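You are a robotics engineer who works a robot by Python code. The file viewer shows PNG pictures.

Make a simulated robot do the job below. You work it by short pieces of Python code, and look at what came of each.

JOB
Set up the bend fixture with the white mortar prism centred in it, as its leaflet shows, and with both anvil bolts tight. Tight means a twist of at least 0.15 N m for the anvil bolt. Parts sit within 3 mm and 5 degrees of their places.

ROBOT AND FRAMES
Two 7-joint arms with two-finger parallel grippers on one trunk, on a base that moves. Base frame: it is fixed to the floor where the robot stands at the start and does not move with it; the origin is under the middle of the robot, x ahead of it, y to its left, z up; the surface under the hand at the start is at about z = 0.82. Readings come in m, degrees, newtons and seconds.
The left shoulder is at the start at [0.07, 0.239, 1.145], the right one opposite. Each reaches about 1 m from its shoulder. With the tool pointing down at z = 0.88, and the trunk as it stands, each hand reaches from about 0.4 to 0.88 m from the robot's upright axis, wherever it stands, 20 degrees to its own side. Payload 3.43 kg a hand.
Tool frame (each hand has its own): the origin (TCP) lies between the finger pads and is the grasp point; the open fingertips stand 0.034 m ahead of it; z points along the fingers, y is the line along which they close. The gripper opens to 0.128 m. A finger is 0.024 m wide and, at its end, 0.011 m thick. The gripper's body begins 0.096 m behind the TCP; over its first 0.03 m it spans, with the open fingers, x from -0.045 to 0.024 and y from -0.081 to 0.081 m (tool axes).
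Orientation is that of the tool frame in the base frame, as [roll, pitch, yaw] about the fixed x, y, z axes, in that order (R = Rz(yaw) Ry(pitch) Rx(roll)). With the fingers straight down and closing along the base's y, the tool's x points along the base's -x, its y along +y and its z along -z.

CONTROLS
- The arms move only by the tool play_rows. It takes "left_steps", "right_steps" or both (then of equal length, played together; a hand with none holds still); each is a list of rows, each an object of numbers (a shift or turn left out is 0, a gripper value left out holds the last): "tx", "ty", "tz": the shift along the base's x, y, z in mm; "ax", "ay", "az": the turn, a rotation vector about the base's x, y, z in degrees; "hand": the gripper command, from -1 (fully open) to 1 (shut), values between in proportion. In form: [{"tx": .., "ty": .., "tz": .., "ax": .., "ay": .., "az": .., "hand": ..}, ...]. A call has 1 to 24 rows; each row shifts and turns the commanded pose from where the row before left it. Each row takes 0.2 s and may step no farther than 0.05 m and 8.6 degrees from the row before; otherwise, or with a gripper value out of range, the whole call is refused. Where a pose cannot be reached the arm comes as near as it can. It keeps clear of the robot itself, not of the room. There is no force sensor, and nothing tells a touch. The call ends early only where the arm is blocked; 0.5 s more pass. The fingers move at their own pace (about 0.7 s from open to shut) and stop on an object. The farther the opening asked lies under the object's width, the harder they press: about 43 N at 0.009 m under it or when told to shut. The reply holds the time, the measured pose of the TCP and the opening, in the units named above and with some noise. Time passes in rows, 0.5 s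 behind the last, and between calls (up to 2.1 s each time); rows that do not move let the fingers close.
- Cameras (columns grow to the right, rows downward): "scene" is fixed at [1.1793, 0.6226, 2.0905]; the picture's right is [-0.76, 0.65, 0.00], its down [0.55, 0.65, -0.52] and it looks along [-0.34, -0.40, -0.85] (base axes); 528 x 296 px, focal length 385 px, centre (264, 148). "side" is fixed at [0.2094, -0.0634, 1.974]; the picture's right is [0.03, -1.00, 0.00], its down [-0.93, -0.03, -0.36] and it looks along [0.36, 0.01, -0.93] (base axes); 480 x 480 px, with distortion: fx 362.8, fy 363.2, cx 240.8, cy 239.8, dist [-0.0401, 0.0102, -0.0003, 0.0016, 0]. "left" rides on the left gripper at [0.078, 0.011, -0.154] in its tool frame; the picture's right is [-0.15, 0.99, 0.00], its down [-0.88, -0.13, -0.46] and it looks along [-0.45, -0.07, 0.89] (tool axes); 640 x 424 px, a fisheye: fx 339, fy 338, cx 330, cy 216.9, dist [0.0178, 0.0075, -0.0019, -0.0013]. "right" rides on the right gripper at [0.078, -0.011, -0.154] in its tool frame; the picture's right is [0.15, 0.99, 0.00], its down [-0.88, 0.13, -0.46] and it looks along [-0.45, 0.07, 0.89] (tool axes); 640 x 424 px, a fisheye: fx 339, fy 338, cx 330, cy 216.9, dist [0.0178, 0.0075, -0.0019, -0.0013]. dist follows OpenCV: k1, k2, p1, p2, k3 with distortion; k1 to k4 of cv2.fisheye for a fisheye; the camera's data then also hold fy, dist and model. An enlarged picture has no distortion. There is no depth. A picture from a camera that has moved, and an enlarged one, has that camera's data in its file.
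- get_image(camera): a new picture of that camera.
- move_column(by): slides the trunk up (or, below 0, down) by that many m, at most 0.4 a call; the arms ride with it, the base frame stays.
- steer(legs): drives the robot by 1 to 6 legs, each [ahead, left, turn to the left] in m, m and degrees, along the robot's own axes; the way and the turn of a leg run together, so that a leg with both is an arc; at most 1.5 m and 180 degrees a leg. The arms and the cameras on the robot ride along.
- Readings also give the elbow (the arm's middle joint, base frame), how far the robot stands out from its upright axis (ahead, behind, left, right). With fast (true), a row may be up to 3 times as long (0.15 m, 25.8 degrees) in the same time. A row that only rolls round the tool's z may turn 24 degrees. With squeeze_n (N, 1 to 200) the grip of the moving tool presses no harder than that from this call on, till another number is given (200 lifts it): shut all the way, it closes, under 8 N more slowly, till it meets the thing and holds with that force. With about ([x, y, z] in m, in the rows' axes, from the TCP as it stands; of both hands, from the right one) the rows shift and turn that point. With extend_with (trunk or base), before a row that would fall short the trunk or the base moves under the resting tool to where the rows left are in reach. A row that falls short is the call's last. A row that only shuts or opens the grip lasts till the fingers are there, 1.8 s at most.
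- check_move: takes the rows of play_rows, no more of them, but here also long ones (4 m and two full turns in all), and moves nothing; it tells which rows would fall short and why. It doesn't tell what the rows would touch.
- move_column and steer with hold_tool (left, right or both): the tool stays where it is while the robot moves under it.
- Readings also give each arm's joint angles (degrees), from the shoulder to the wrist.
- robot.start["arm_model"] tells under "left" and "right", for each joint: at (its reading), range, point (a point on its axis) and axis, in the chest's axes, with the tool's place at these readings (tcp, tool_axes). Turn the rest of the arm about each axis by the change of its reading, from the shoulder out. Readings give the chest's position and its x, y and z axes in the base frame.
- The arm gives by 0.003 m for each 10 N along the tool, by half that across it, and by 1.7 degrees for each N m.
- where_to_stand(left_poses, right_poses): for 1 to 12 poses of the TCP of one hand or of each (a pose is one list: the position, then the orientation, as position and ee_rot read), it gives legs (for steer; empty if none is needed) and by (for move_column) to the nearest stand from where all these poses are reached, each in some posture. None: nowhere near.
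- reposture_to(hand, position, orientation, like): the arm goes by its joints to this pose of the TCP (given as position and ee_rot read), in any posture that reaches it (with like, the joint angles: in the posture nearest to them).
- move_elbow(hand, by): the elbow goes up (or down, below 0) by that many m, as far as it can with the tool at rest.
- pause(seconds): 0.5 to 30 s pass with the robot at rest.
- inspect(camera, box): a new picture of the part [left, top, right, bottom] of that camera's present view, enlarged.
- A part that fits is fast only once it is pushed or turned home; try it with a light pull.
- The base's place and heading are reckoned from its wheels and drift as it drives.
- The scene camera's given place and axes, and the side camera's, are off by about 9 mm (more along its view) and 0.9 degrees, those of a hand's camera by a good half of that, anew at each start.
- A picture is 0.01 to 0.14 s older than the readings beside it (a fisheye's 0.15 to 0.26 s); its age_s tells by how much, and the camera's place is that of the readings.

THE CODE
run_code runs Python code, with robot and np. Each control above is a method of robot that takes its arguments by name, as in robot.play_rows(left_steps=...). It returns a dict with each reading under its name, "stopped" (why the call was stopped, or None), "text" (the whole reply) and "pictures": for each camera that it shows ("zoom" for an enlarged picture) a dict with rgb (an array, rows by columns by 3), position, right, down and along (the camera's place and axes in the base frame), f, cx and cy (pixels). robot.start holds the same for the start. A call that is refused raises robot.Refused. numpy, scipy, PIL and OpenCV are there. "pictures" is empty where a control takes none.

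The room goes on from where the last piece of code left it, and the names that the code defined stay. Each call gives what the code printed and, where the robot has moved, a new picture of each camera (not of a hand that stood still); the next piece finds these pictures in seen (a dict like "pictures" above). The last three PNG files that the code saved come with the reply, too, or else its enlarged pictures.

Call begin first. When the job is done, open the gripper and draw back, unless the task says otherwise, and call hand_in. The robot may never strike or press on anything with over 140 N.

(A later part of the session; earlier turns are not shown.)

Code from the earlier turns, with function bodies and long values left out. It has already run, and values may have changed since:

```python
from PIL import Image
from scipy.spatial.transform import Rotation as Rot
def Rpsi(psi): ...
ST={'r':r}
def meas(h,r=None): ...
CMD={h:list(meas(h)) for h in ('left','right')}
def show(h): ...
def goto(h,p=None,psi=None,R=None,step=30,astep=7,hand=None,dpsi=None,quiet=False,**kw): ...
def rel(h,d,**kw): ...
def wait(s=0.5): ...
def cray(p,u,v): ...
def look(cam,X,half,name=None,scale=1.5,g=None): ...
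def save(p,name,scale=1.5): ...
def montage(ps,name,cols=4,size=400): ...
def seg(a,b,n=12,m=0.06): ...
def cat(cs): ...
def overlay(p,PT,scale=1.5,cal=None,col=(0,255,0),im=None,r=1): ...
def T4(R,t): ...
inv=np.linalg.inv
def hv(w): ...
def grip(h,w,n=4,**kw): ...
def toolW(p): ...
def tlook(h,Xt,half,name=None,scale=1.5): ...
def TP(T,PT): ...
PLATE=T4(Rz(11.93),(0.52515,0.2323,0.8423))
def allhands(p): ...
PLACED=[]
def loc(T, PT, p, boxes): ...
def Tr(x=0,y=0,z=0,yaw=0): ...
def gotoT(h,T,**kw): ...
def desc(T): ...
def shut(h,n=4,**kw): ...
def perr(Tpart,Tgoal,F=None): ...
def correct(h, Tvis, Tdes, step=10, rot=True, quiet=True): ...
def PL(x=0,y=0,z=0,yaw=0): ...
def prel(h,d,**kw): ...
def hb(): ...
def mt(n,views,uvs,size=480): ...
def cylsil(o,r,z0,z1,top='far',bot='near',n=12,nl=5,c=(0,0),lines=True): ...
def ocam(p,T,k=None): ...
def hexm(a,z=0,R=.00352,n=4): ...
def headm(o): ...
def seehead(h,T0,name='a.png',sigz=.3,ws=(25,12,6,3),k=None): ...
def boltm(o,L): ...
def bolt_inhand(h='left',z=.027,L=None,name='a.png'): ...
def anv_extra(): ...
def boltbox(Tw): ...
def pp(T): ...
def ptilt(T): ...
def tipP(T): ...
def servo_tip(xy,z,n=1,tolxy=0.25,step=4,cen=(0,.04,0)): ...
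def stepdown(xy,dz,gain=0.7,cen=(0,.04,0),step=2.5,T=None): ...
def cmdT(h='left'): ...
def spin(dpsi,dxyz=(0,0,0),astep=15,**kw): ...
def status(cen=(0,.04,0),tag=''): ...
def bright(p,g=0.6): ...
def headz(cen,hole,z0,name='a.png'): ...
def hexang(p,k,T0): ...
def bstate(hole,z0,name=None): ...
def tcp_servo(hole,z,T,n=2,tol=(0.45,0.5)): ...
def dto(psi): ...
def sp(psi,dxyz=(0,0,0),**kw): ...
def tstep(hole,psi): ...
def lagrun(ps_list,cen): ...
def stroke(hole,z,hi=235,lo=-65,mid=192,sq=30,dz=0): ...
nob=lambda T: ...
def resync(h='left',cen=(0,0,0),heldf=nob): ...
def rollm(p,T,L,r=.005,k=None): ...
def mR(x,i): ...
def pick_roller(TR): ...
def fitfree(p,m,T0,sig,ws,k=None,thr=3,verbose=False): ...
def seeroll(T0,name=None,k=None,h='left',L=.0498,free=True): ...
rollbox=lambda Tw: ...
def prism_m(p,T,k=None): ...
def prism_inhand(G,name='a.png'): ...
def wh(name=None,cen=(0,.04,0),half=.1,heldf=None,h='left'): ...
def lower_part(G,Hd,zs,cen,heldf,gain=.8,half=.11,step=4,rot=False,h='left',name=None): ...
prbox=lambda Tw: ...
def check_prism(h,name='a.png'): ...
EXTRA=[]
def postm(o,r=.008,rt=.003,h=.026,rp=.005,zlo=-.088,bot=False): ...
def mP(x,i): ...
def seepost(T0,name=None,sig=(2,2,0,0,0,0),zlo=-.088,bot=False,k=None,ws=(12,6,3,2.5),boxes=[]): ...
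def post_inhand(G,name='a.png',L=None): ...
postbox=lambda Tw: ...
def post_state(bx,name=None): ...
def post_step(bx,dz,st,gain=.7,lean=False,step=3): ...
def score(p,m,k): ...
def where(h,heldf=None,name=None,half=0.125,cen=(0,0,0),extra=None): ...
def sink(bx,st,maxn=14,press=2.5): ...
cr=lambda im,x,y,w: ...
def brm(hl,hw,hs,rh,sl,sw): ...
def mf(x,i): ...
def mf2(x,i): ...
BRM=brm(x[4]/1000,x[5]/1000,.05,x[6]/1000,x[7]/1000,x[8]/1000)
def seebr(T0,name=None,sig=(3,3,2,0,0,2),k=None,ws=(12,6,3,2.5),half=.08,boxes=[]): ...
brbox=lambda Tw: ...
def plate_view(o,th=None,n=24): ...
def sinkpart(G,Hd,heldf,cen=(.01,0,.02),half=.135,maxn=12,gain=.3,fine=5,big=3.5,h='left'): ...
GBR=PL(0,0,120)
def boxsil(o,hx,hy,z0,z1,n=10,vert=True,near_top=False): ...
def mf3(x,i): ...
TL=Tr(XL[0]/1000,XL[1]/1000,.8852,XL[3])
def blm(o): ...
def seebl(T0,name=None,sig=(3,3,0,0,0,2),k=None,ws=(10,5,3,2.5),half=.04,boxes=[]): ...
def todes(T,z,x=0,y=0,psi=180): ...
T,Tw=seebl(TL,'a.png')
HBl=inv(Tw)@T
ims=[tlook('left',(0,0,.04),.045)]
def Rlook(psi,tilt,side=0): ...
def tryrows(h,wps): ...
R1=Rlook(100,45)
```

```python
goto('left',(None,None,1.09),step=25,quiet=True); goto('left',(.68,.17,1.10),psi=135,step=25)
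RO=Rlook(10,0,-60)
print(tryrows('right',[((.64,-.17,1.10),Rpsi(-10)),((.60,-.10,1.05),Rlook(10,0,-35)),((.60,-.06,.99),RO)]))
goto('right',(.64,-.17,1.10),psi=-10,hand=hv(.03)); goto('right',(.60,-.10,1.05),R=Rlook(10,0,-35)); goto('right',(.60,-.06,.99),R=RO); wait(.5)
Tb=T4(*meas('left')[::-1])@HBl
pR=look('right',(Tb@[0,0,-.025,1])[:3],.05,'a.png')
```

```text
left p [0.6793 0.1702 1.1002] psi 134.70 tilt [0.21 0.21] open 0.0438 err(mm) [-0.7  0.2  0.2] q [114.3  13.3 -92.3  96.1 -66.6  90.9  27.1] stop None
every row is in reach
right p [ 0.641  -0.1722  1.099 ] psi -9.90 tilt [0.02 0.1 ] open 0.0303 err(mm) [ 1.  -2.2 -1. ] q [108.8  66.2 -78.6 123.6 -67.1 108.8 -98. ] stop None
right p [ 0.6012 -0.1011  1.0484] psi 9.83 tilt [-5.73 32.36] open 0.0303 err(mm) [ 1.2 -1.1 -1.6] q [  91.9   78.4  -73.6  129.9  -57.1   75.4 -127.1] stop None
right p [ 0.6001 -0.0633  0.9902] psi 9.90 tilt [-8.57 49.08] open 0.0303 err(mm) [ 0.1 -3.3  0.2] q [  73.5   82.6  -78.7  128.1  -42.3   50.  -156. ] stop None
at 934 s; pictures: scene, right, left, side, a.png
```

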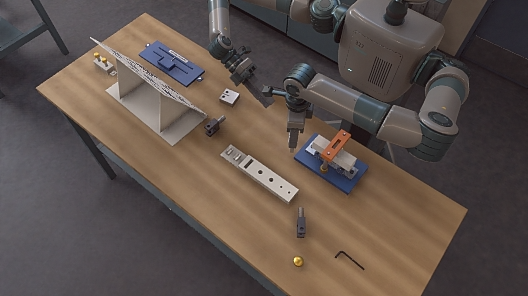

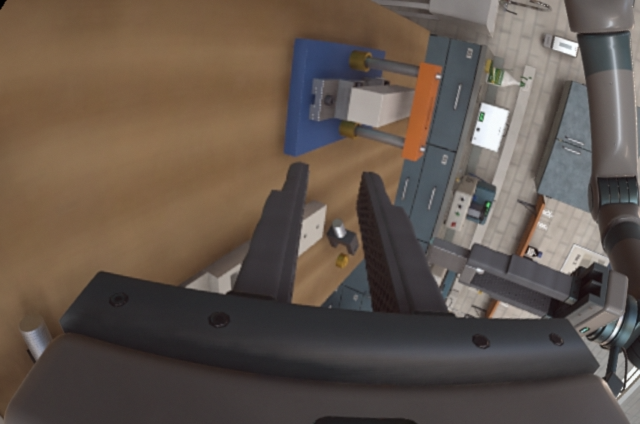

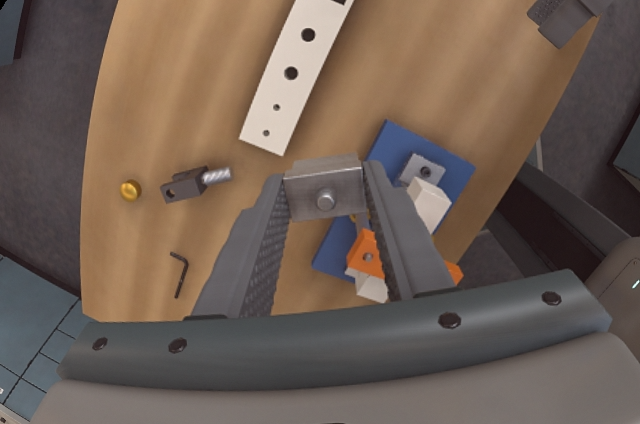

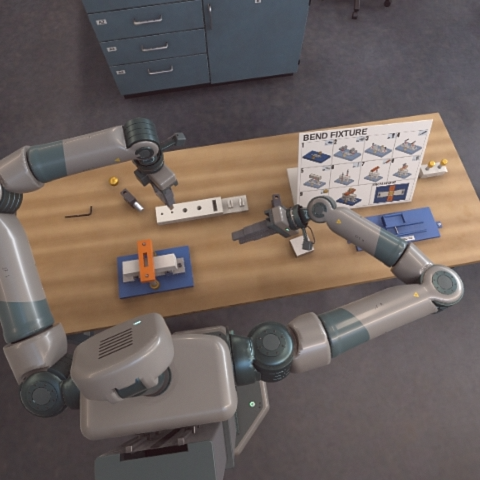

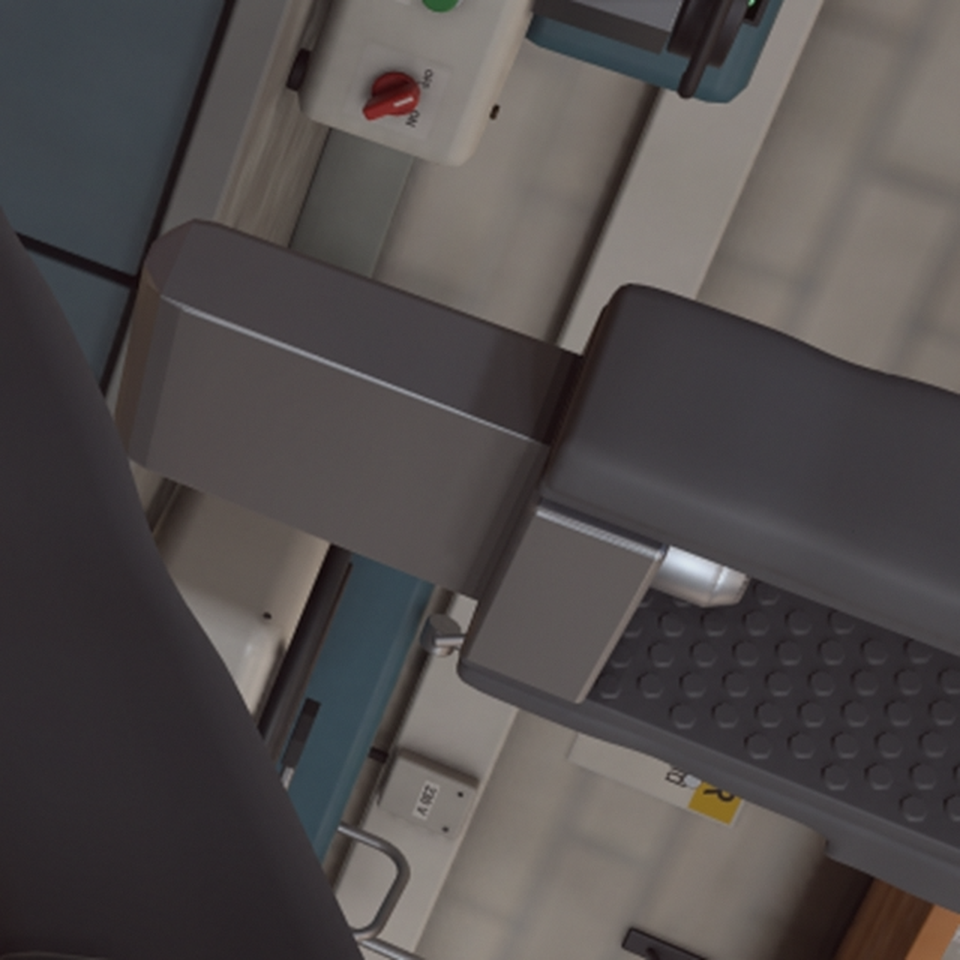

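```python
goto('left',(.60,.14,1.10),psi=101.93,step=20); wait(.6)
Tb=T4(*meas('left')[::-1])@HBl
pR1=look('right',(Tb@[0,0,-.025,1])[:3],.045); 
def rot90(p,name,scale=1.6,m=None,k=None):
    im=overlay(p,m,scale,k) if m is not None else Image.fromarray(p['rgb']).resize((int(p['rgb'].shape[1]*scale),int(p['rgb'].shape[0]*scale)),Image.LANCZOS)
    im=im.rotate(90,expand=True)
    if name: im.save(name)
    return im
save(pR1,'a.png',1.5); Tb1=Tb
pL1=tlook('left',(0,0,.045),.035,'b.png')
```

```text
left p [0.5988 0.1404 1.0988] psi 101.90 tilt [0.39 0.08] open 0.0438 err(mm) [-1.2  0.4 -1.2] q [113.9  12.4 -86.3 108.5 -65.6  90.6   8.9] stop None
at 936 s; pictures: scene, left, side, a.png, b.png
```

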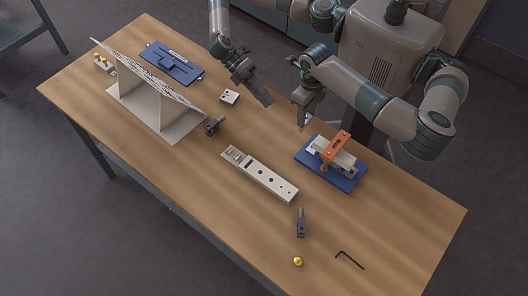

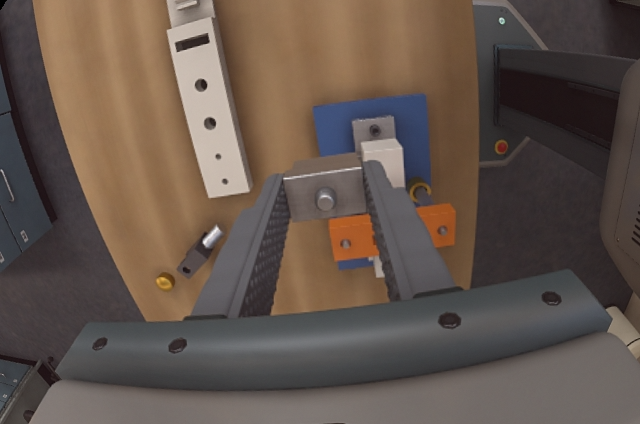

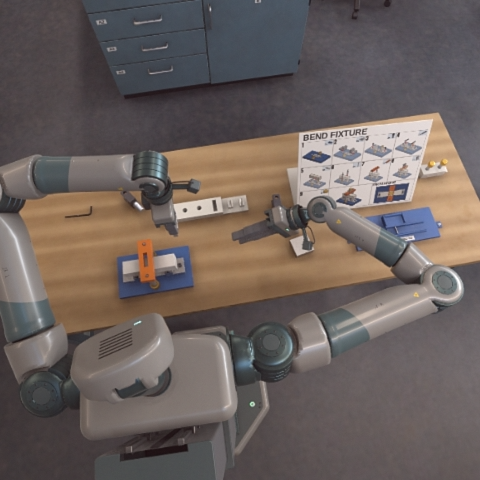

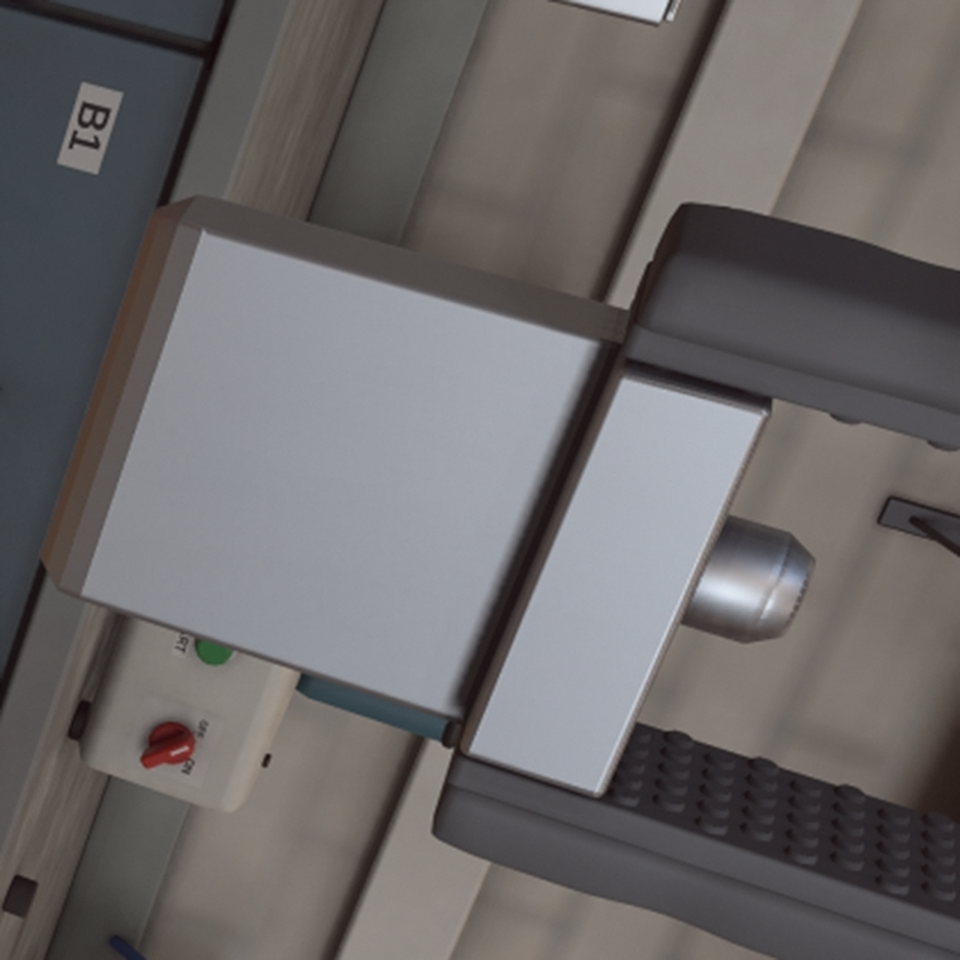

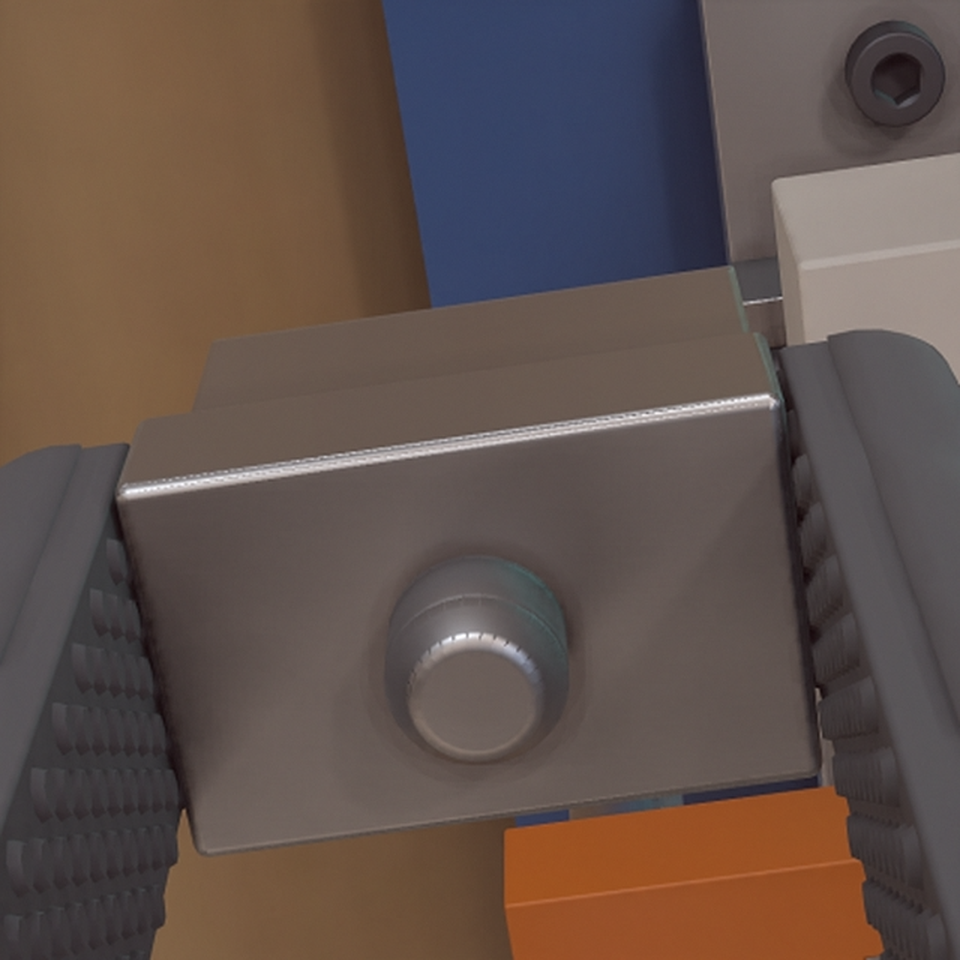

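```python
def onplane(p,T,u,v,ax,val,s=1.5):
    o,d=cray(p,(u+.5)/s-.5,(v+.5)/s-.5); o=(inv(T)@np.r_[o,1])[:3]; d=T[:3,:3].T@d
    return (o+d*(val/1000-o[ax])/d[ax])*1000
for n,uv,y in (('top a',(770,410),-14),('top b',(600,797),-14),('hb a',(622,374),-14),('hb b',(467,752),-14),('bl a',(203,230),-6),('bl b',(82,597),-6),('bl a up',(600,345),-6),('bl b up',(455,718),-6),('nose a',(160,207),0),('nose b',(42,565),0),('pin',(805,595),0)):
    print(n,onplane(pR1,Tb1,*uv,1,y).round(1))
TbL=toolW(pL1)@HBl
for n,uv,y in (('hb a',(138,421),-14),('hb b',(763,334),-14),('bl a',(212,341),-6),('bl b',(733,266),-6),('ht a',(117,494),-14),('ht b',(780,400),-14)):
    print('L',n,onplane(pL1,TbL,*uv,1,y).round(1))
```

```text
top a [-22.3 -14.   -0.9]
top b [ 21.4 -14.   -0.6]
hb a [-21.7 -14.  -14. ]
hb b [ 21.3 -14.  -13.7]
bl a [-21.8  -6.  -55.9]
bl b [ 21.8  -6.  -55.6]
bl a up [-21.4  -6.  -16.6]
bl b up [ 21.5  -6.  -15.8]
nose a [-21.1   0.  -61.3]
nose b [ 22.2   0.  -61.3]
pin [-0.6  0.  10. ]
L hb a [ 21.6 -14.  -11.1]
L hb b [-21.5 -14.  -11. ]
L bl a [ 21.9  -6.  -53.5]
L bl b [-21.8  -6.  -53.8]
L ht a [ 21.3 -14.    3. ]
L ht b [-21.5 -14.    2.6]
at 936 s; pictures: none, as the robot has not moved
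```

```python
BLH=cat([seg((-.022,.0138,-.0002),(.022,.0138,-.0002),14,.1),seg((-.022,-.006,-.055),(.022,-.006,-.055),16,.08),
         seg((.022,-.006,-.055),(.022,-.006,-.038),6),seg((-.022,-.006,-.055),(-.022,-.006,-.038),6)])
def bl_inhand(H0,name=None):
    p=tlook('left',(0,0,.045),.035); Tw=toolW(p)
    T=fitfree(p,BLH,Tw@H0,(1,2,0,2,0,1),(10,5,3,2.5),None,thr=2,verbose=True)
    if name: overlay(p,TP(T,BLH),1.5).save(name)
    H=inv(Tw)@T; print('tool in part',desc(inv(H)),'nose in tool',((H@[0,0,-.061,1])[:3]*1000).round(2)); return H
HBl2=bl_inhand(HBl,'b.png')
GBL=PL(0,0,142)
blbox=lambda Tw:[(Tw@HBl2,(-.024,-.016,-.015),(.024,.016,.011)),(Tw@HBl2,(-.024,-.008,-.062),(.024,.008,0))]
Tg=Tr(0,0,.07)@GBL@inv(HBl2); print(Tg[:3,3])
goto('left',(Tg[0,3],Tg[1,3],1.10),R=Tg[:3,:3],step=20); gotoT('left',Tg,step=8); wait(.5)
def blade_state(name=None):
    T,s_=wh(cen=(0,-.03,.02),heldf=blbox,half=.135); p,k=ST['vp']
    p2=look('left',GBR[:3,3],.075); m=loc(GBR,BRM,p2,allhands(p2)+blbox(toolW(p2))); 
    T2=toolW(p2); G0=T2@inv(T)@GBR
    m=loc(G0,BRM,p2,allhands(p2)+blbox(T2))
    Tb=fitfree(p2,m,G0,(2,2,0,0,0,1),(4,2.5,2.5),None,verbose=False); Tb=T@inv(T2)@Tb
    if name: overlay(p2,TP(T2@inv(T)@Tb,m),1.5).save(name)
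    nose=(inv(Tb)@T@HBl2@[0,0,-.061,1])[:3]*1000
    print('bridge',perr(Tb,GBR)[0].round(2),perr(Tb,GBR)[1].round(2),'| nose vs slot',nose.round(2),'ang',perr(T@HBl2,Tb)[1].round(2),'cmd-vis',(pp(cmdT())-pp(T)).round(1),s_)
    return nose,perr(T@HBl2,Tb)[1],T
bs=blade_state('a.png')
```

```text
n 44 med|r| 0.12 px inl 0.98
tool in part p [-0.13 -0.22 19.  ] yaw -90.23 tilt [0.15 0.07] nose in tool [-0.12  0.09 80.  ]
[0.5251 0.2321 1.0733]
left p [0.5232 0.2337 1.1004] psi 101.50 tilt [ 0.43 -0.12] open 0.0438 err(mm) [-1.87  1.65  0.4 ] q [115.6  26.5 -83.4 126.5 -61.5  90.3  12.9] stop None
left p [0.5232 0.2313 1.0733] psi 101.50 tilt [ 0.43 -0.12] open 0.0438 err(mm) [-1.87 -0.75  0.  ] q [113.2  26.3 -85.  128.7 -64.9  88.7  14.4] stop None
bridge [ 0.2  -0.28  0.  ] [0.   0.   0.18] | nose vs slot [-1.27 -0.15 30.97] ang [-0.14 -0.25 -0.51] cmd-vis [1.4 0.2 0. ] fit 63/64
at 940 s; pictures: scene, left, side, b.png, a.png
```

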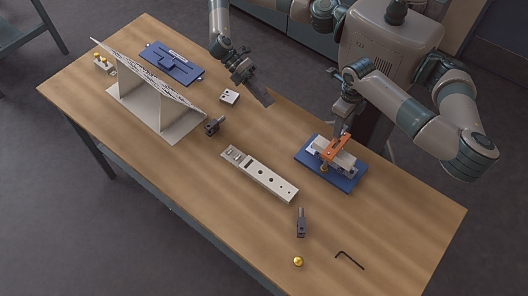

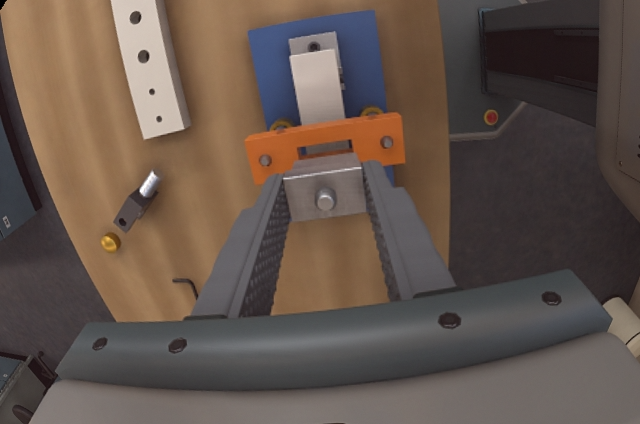

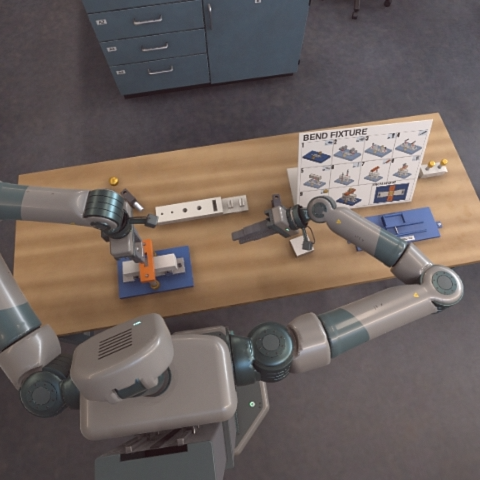

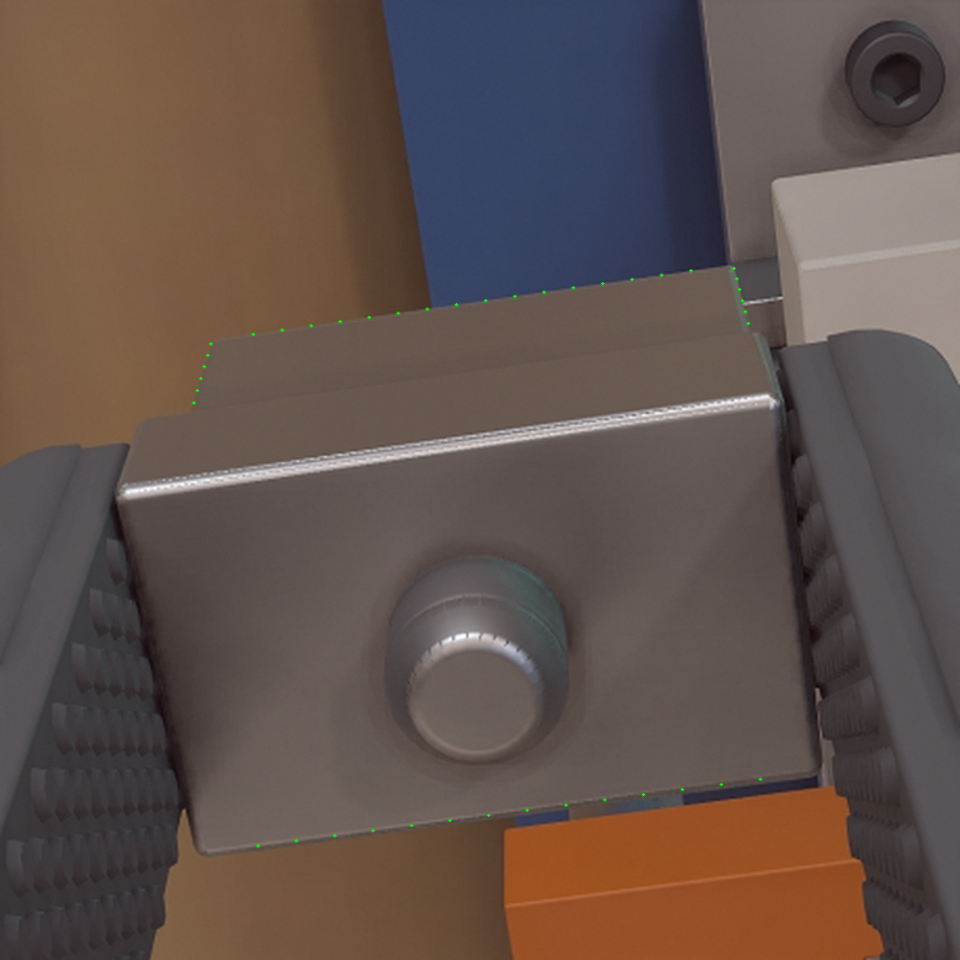

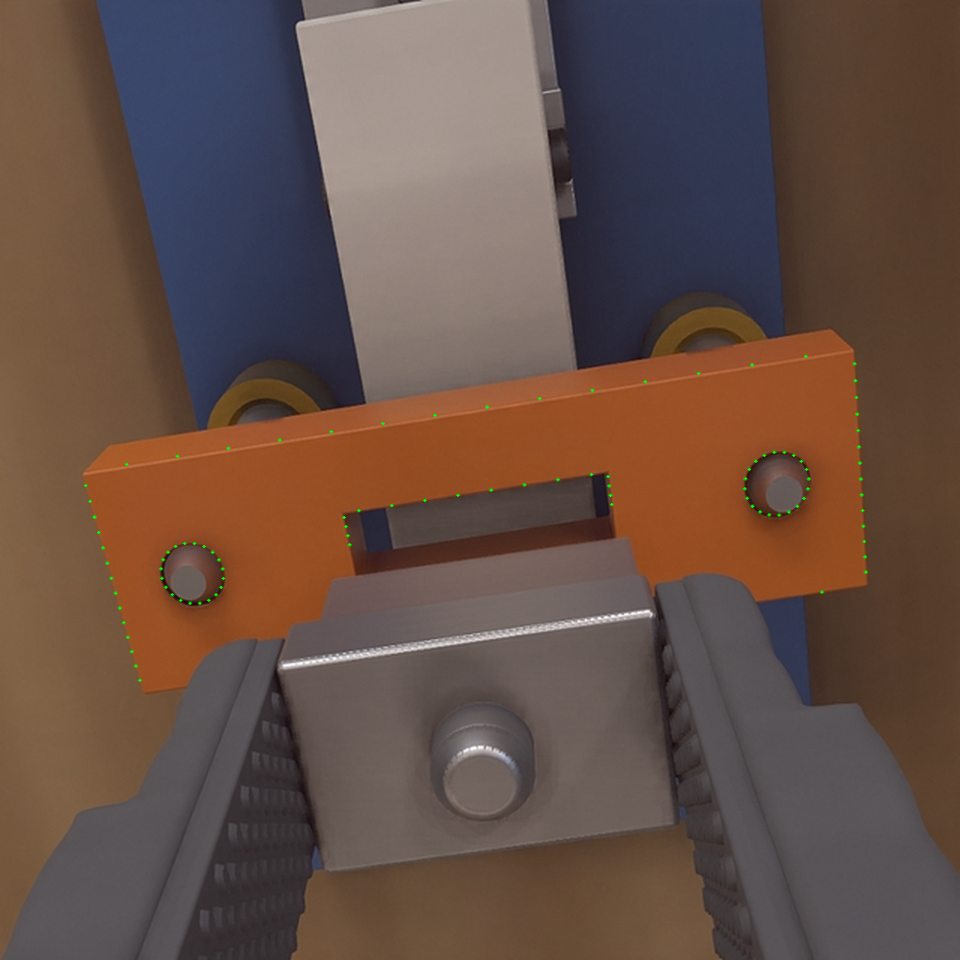

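```python
def blade_step(bs,dz,gain=.7,rot=False,step=3):
    nose,ang,T=bs; d=np.r_[-nose[:2]*gain,-dz]
    if rot:
        dR=Rot.from_rotvec(-PLATE[:3,:3]@ang,degrees=True).as_matrix(); arm=T[:3,:3]@(HBl2@[0,0,-.061,1])[:3]
        goto('left',CMD['left'][0]+PLATE[:3,:3]@d/1000+arm-dR@arm,R=dR@CMD['left'][1],step=step,quiet=True)
    else: prel('left',d,step=step)
    wait(.5); return blade_state()
bs=blade_step(bs,10,.8,True,4); bs=blade_step(bs,9,.7,False,4); bs=blade_step(bs,5,.6); bs=blade_step(bs,4,.6)
pR=look('right',PL(0,0,120)[:3,3],.06); rot90(pR,'a.png')
p=tlook('left',(0,0,.07),.04,'b.png')
```

```text
bridge [ 0.27 -0.29  0.  ] [0.   0.   0.16] | nose vs slot [-0.21 -0.26 21.77] ang [0.31 0.1  0.01] cmd-vis [ 1.2  0.9 -0.8] fit 68/68
bridge [ 0.34 -0.25 -0.  ] [-0.    0.    0.14] | nose vs slot [-0.22  0.96 11.91] ang [0.27 0.15 0.04] cmd-vis [ 1.2 -0.2  0.1] fit 67/68
bridge [ 0.25 -0.35  0.  ] [-0.    0.    0.14] | nose vs slot [-0.25  0.91  6.79] ang [0.31 0.13 0.04] cmd-vis [ 1.5 -0.6  0.2] fit 67/68
bridge [ 0.37 -0.28  0.  ] [-0.    0.    0.13] | nose vs slot [-0.04 -0.16  2.04] ang [0.29 0.16 0.06] cmd-vis [ 1.2 -0.2  1. ] fit 68/68
at 946 s; pictures: scene, left, side, a.png, b.png
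```

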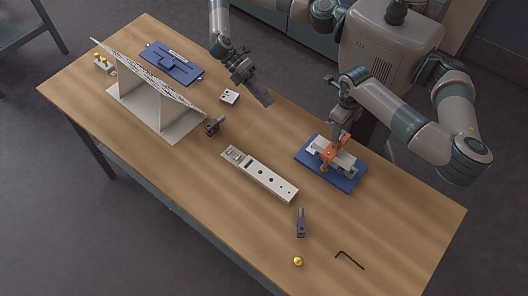

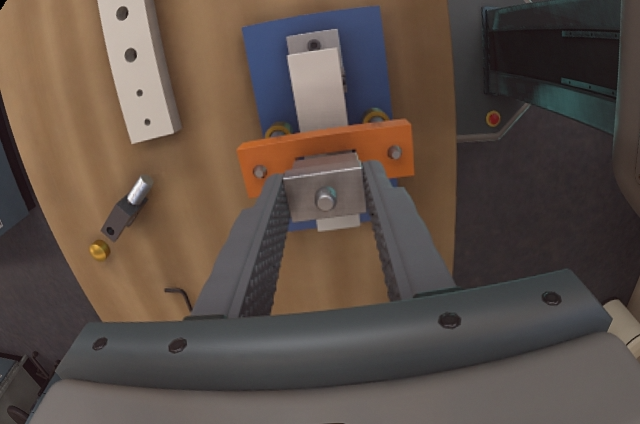

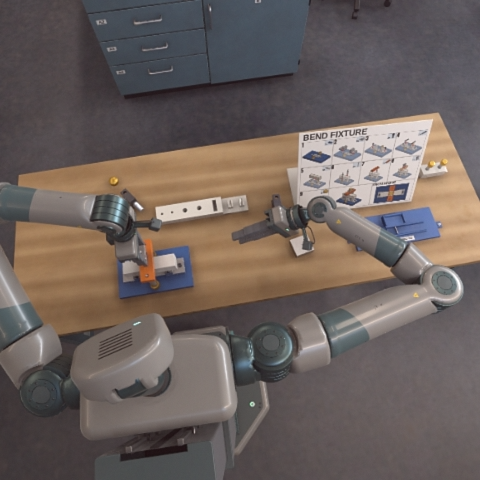

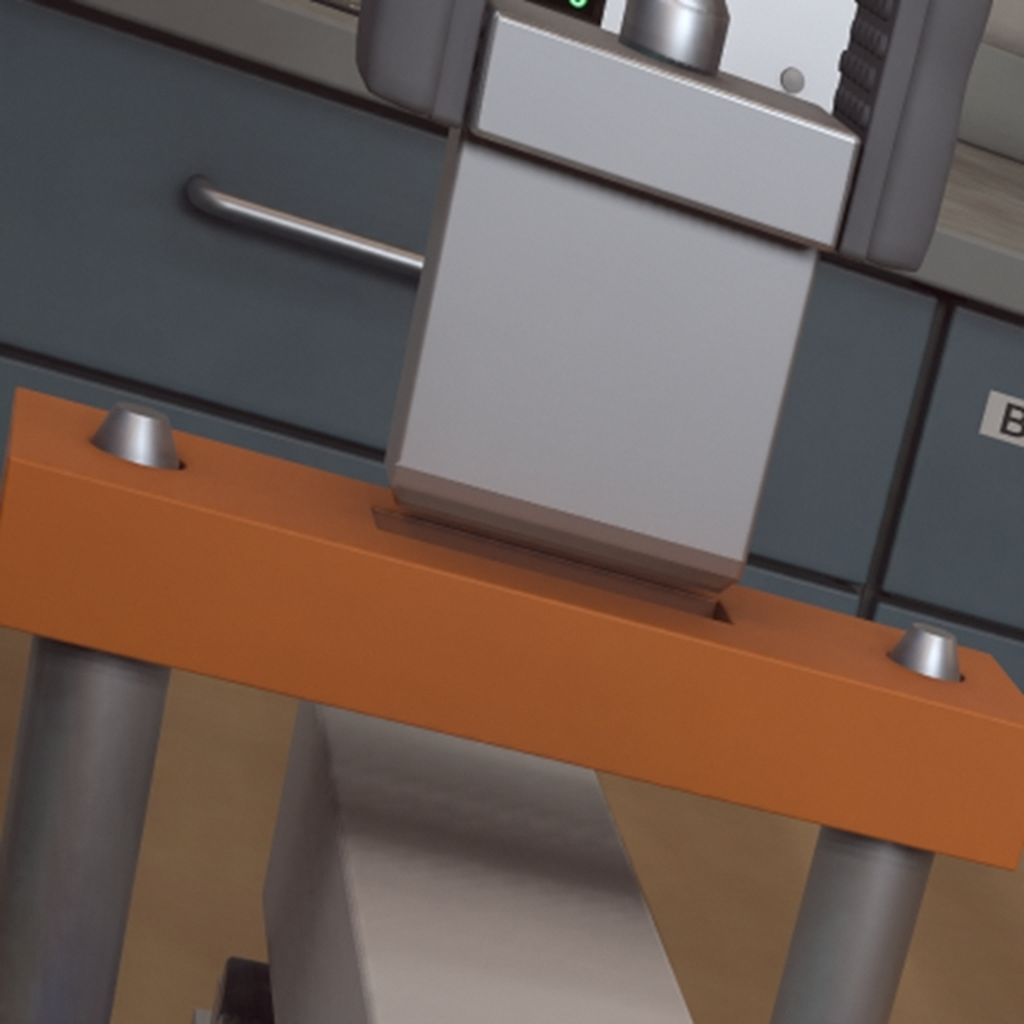

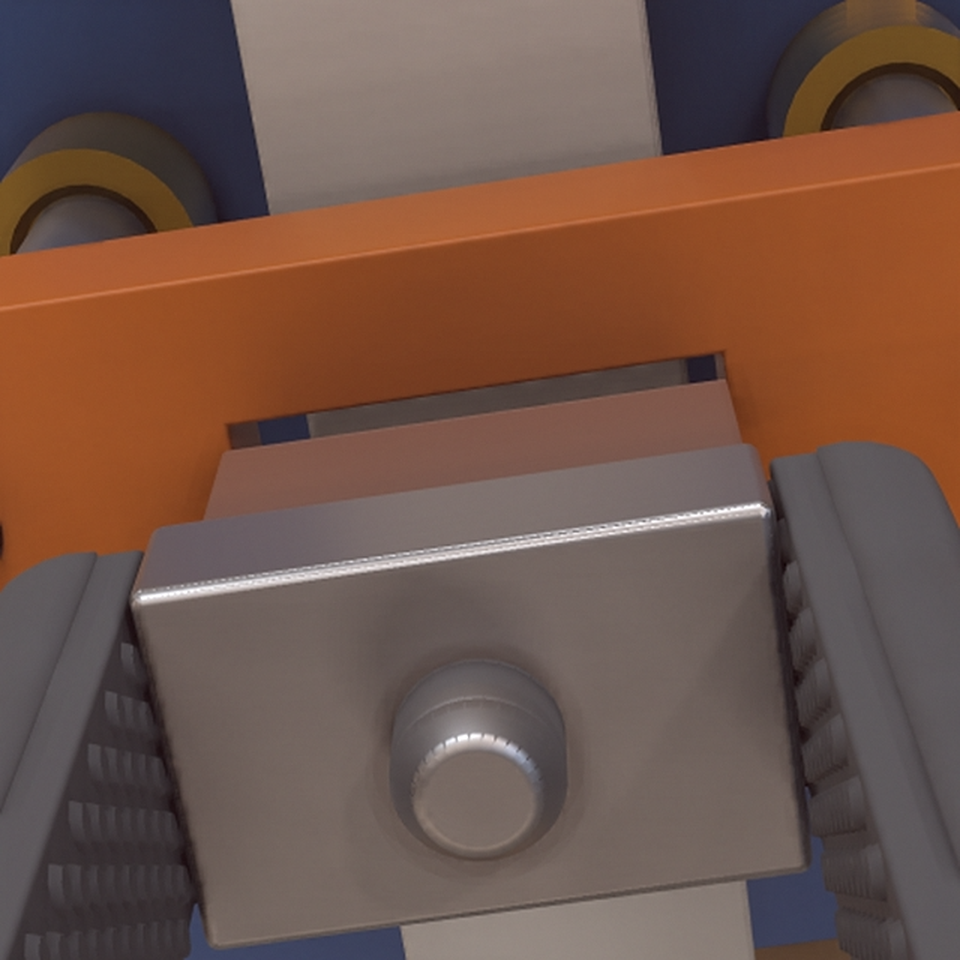

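```python
for dz in (2.5,2.5,2.5,3,4,4,4,4,4,4):
    z0=bs[0][2]; bs=blade_step(bs,dz,.4,step=2)
    if z0-bs[0][2]<.35*dz: print('stall'); break
pR=look('right',PL(0,0,110)[:3,3],.06); rot90(pR,'a.png')
p=tlook('left',(0,0,.05),.05,'b.png')
```

```text
bridge [ 0.31 -0.22  0.  ] [-0.    0.    0.17] | nose vs slot [0.42 0.25 0.12] ang [0.22 0.13 0.02] cmd-vis [ 0.9 -0.7  0.4] fit 68/68
bridge [ 0.24 -0.51  0.  ] [-0.   -0.    0.18] | nose vs slot [-0.49  0.12 -1.5 ] ang [ 0.35  0.09 -0.  ] cmd-vis [ 1.8 -0.2 -0.5] fit 68/68
bridge [ 0.42 -0.11 -0.  ] [ 0.   -0.   -0.11] | nose vs slot [ 0.18 -0.49 -4.03] ang [0.31 0.14 0.3 ] cmd-vis [ 1.  -0.1 -0.5] fit 67/68
bridge [0.09 0.15 0.  ] [ 0.  -0.   0.3] | nose vs slot [ 0.   -0.64 -7.16] ang [ 0.35  0.07 -0.11] cmd-vis [ 1.6  0.1 -0.3] fit 68/68
bridge [ 0.29 -0.15 -0.  ] [ 0.   -0.    0.15] | nose vs slot [  0.2    0.11 -10.92] ang [0.23 0.11 0.02] cmd-vis [ 1.1 -0.3 -0.6] fit 78/78
bridge [ 0.5  -0.21  0.  ] [ 0.   -0.    0.15] | nose vs slot [  0.16   0.39 -15.14] ang [0.24 0.19 0.04] cmd-vis [ 0.8 -0.5 -0.4] fit 78/78
bridge [ 0.3  -0.04 -0.  ] [-0.   -0.   -0.16] | nose vs slot [ -0.01  -0.19 -19.21] ang [0.26 0.06 0.35] cmd-vis [ 1.3 -0.3 -0.3] fit 78/78
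bridge [0.27 0.15 0.  ] [-0.  -0.   0.2] | nose vs slot [  0.03  -0.52 -22.84] ang [ 0.29  0.12 -0.01] cmd-vis [ 1.2 -0.  -0.7] fit 77/77
bridge [ 0.3  0.2 -0. ] [-0.    0.    0.21] | nose vs slot [ -0.4   -0.51 -27.45] ang [ 0.3   0.17 -0.02] cmd-vis [ 1.5  0.2 -0. ] fit 77/77
bridge [ 0.35 -0.3  -0.  ] [-0.    0.    0.16] | nose vs slot [  0.03   0.33 -31.48] ang [0.24 0.16 0.02] cmd-vis [ 1.2 -0.1 -0. ] fit 78/78
at 959 s; pictures: scene, left, side, a.png, b.png
```

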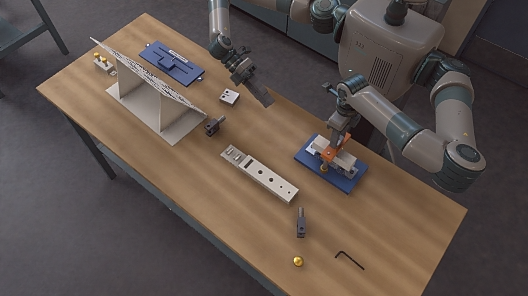

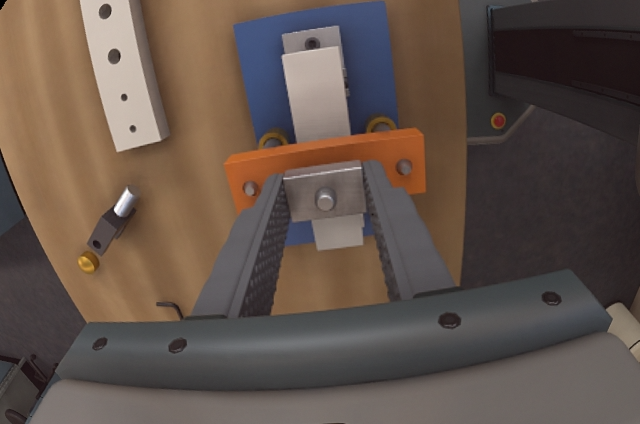

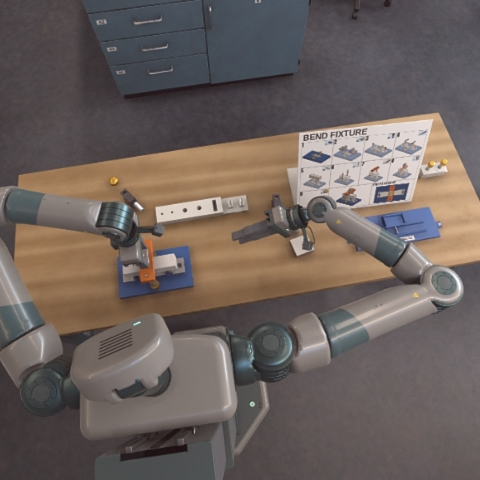

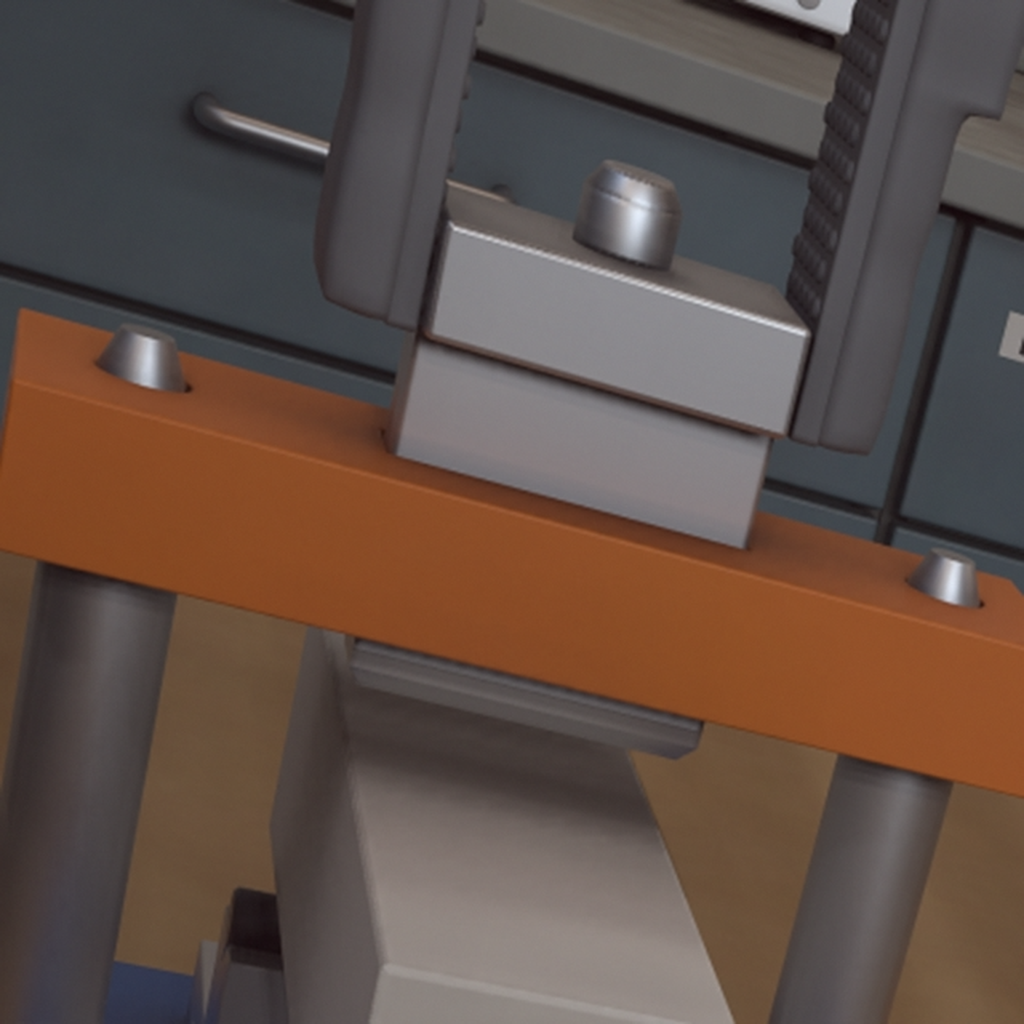

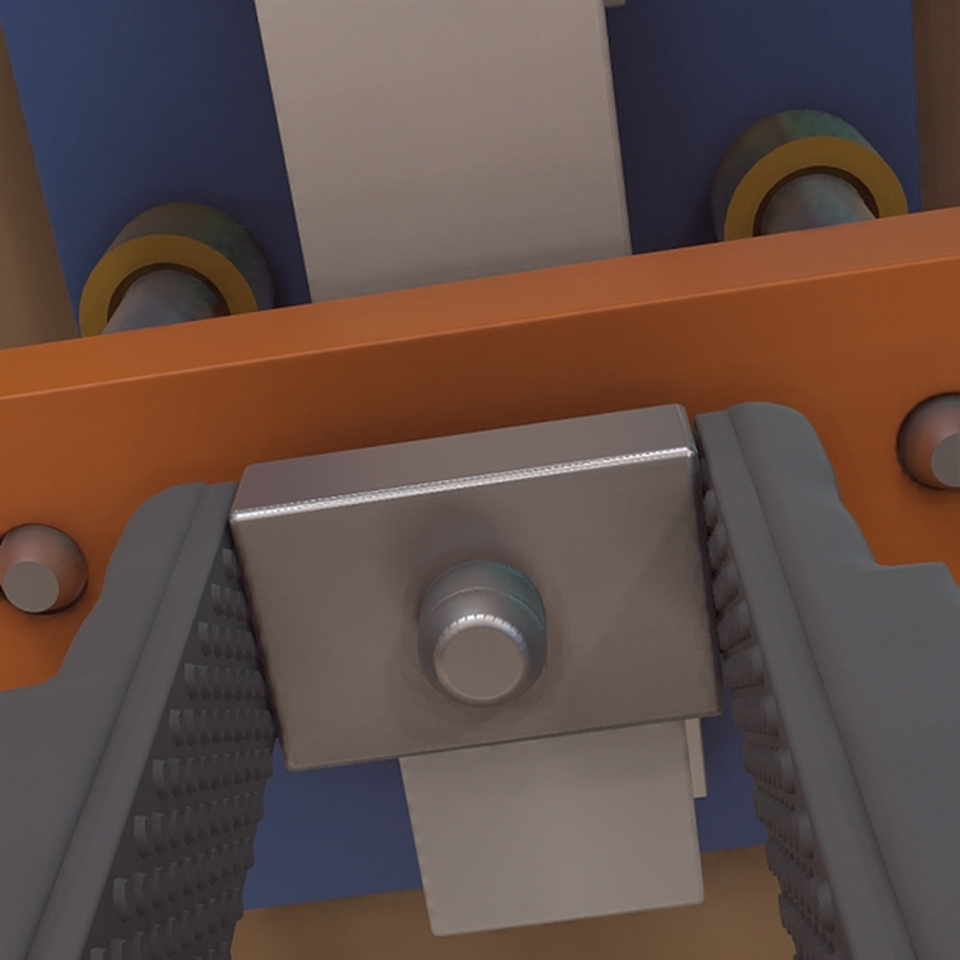

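```python
for dz in (3,2,1.5,1.5,1.5,1.5):
    z0=bs[0][2]; bs=blade_step(bs,dz,.3 if z0>-36 else 0,step=1)
    if z0<-37 and z0-bs[0][2]<.3*dz: print('stall'); break
pR=look('right',PL(0,0,110)[:3,3],.06); rot90(pR,'a.png')
```

```text
bridge [ 0.19  0.47 -0.  ] [-0.    0.    0.25] | nose vs slot [ -0.24  -0.49 -33.55] ang [ 0.26  0.06 -0.07] cmd-vis [ 1.7 -0.1 -0.9] fit 76/77
bridge [0.2 0.1 0. ] [ 0.    0.   -0.17] | nose vs slot [  0.01   0.36 -35.13] ang [0.26 0.06 0.33] cmd-vis [ 1.6 -0.4 -1.4] fit 77/77
bridge [0.23 0.29 0.  ] [-0.    0.    0.18] | nose vs slot [ -0.04  -0.48 -36.9 ] ang [0.27 0.12 0.01] cmd-vis [ 1.5  0.1 -1.1] fit 76/77
bridge [ 0.23 -0.2  -0.  ] [0.  0.  0.2] | nose vs slot [ -0.29   0.64 -38.77] ang [ 0.25  0.1  -0.03] cmd-vis [ 1.8 -0.5 -0.7] fit 78/78
bridge [ 0.17  0.41 -0.  ] [ 0.   -0.    0.22] | nose vs slot [  0.06  -0.48 -39.69] ang [ 0.27  0.01 -0.03] cmd-vis [ 1.6  0.  -1.3] fit 81/81
bridge [ 0.29  0.33 -0.  ] [-0.   0.   0.2] | nose vs slot [  0.01  -0.47 -39.76] ang [ 0.27  0.1  -0.02] cmd-vis [ 1.4  0.1 -2.7] fit 80/80
stall
at 967 s; pictures: scene, left, side, a.png
```

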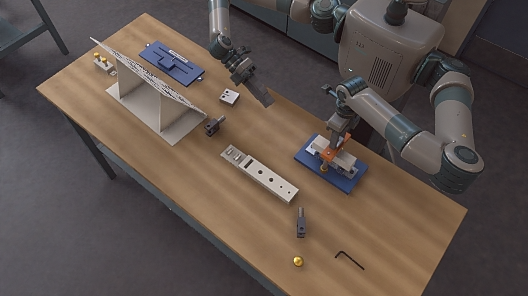

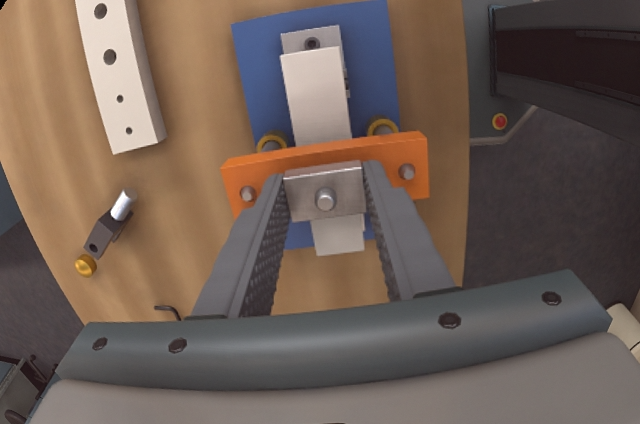

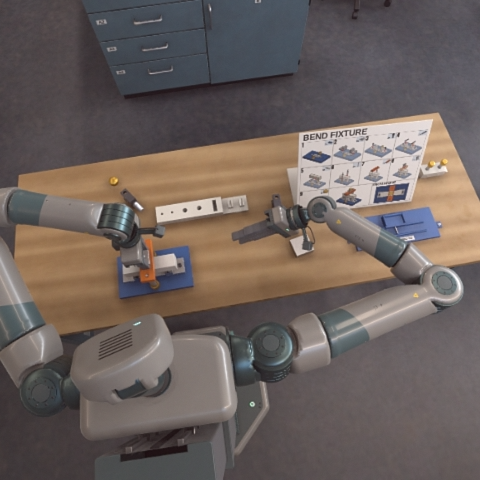

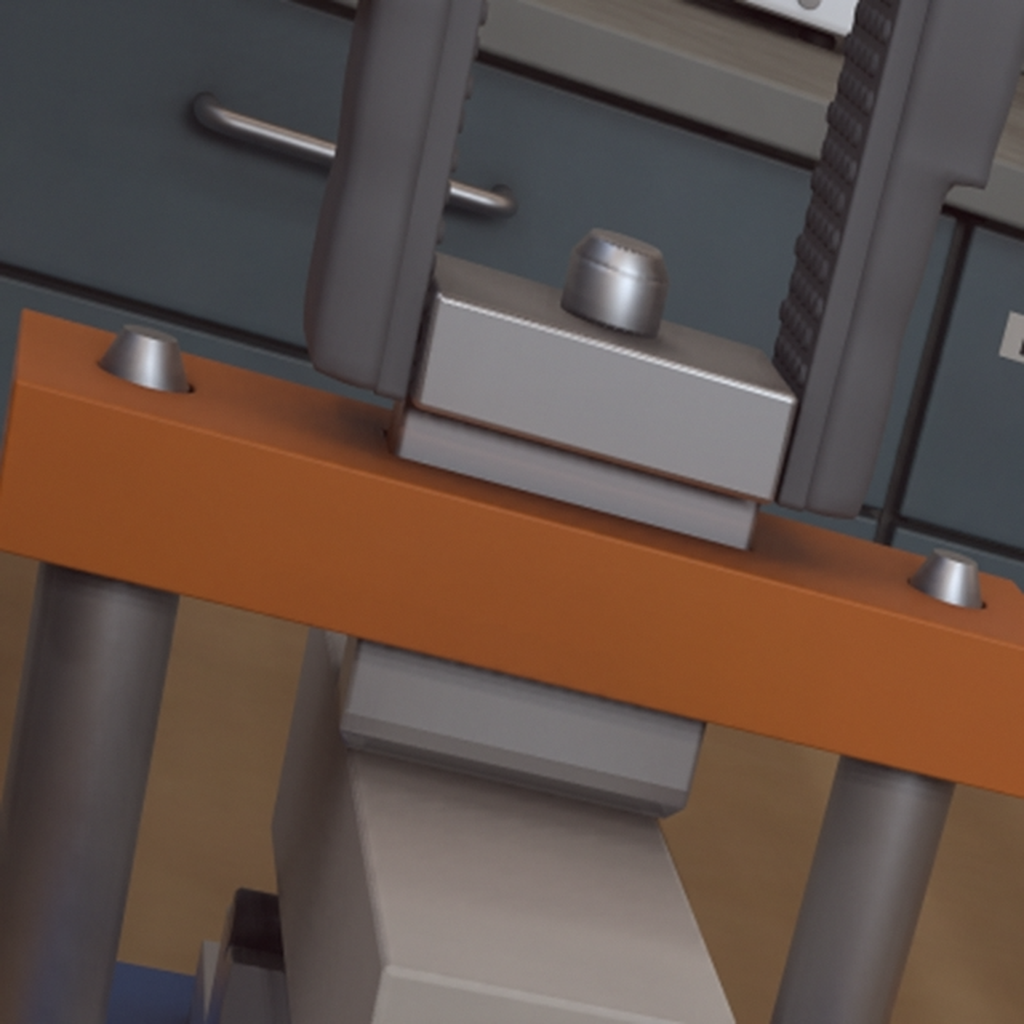

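```python
bs=blade_step(bs,1,0,step=1)
prel('left',(0,0,2.7),step=1.5); grip('left',.056); rel('left',(0,0,50),step=8); wait(.5)
GBL=PL(0.2,0,141.3)
PLACED.append((GBL,(-.023,-.015,-.015),(.023,.015,.011))); EXTRA.append(PLACED[-1])
check_prism('left','b.png')
p,k=ST['vp']
def blm(o): return cat(boxsil(o,.0219,.0138,-.0138,-.0002,12,near_top=False))
m=loc(GBL,blm(ocam(p,GBL,k)),p,allhands(p)); TBLf=fitfree(p,m,GBL,(2,2,0,0,0,1),(4,2.5,2.5),k,verbose=True); print('blade',perr(TBLf,PL(0,0,141.3)))
pR=look('right',PL(0,0,80)[:3,3],.11); rot90(pR,'a.png')
```

```text
bridge [0.25 0.29 0.  ] [-0.    0.    0.21] | nose vs slot [  0.09  -0.46 -39.85] ang [ 0.24  0.09 -0.02] cmd-vis [ 1.4  0.1 -3.7] fit 78/80
left p [0.524  0.2329 1.0531] psi 101.90 tilt [0.04 0.31] open 0.056 err(mm) [-2.97  0.88  1.6 ] q [111.2  26.  -86.7 129.8 -67.6  87.8  15.7] stop None
n 62 med|r| 0.06 px inl 0.97
prism error (array([ 0.1764, -0.4491, -0.6448]), array([ 0.    ,  0.    , -0.0929])) fit 78/78
n 51 med|r| 0.21 px inl 0.90
blade (array([ 0.1685, -0.0996,  0.    ]), array([0.    , 0.    , 0.1949]))
at 972 s; pictures: scene, left, side, b.png, a.png
```

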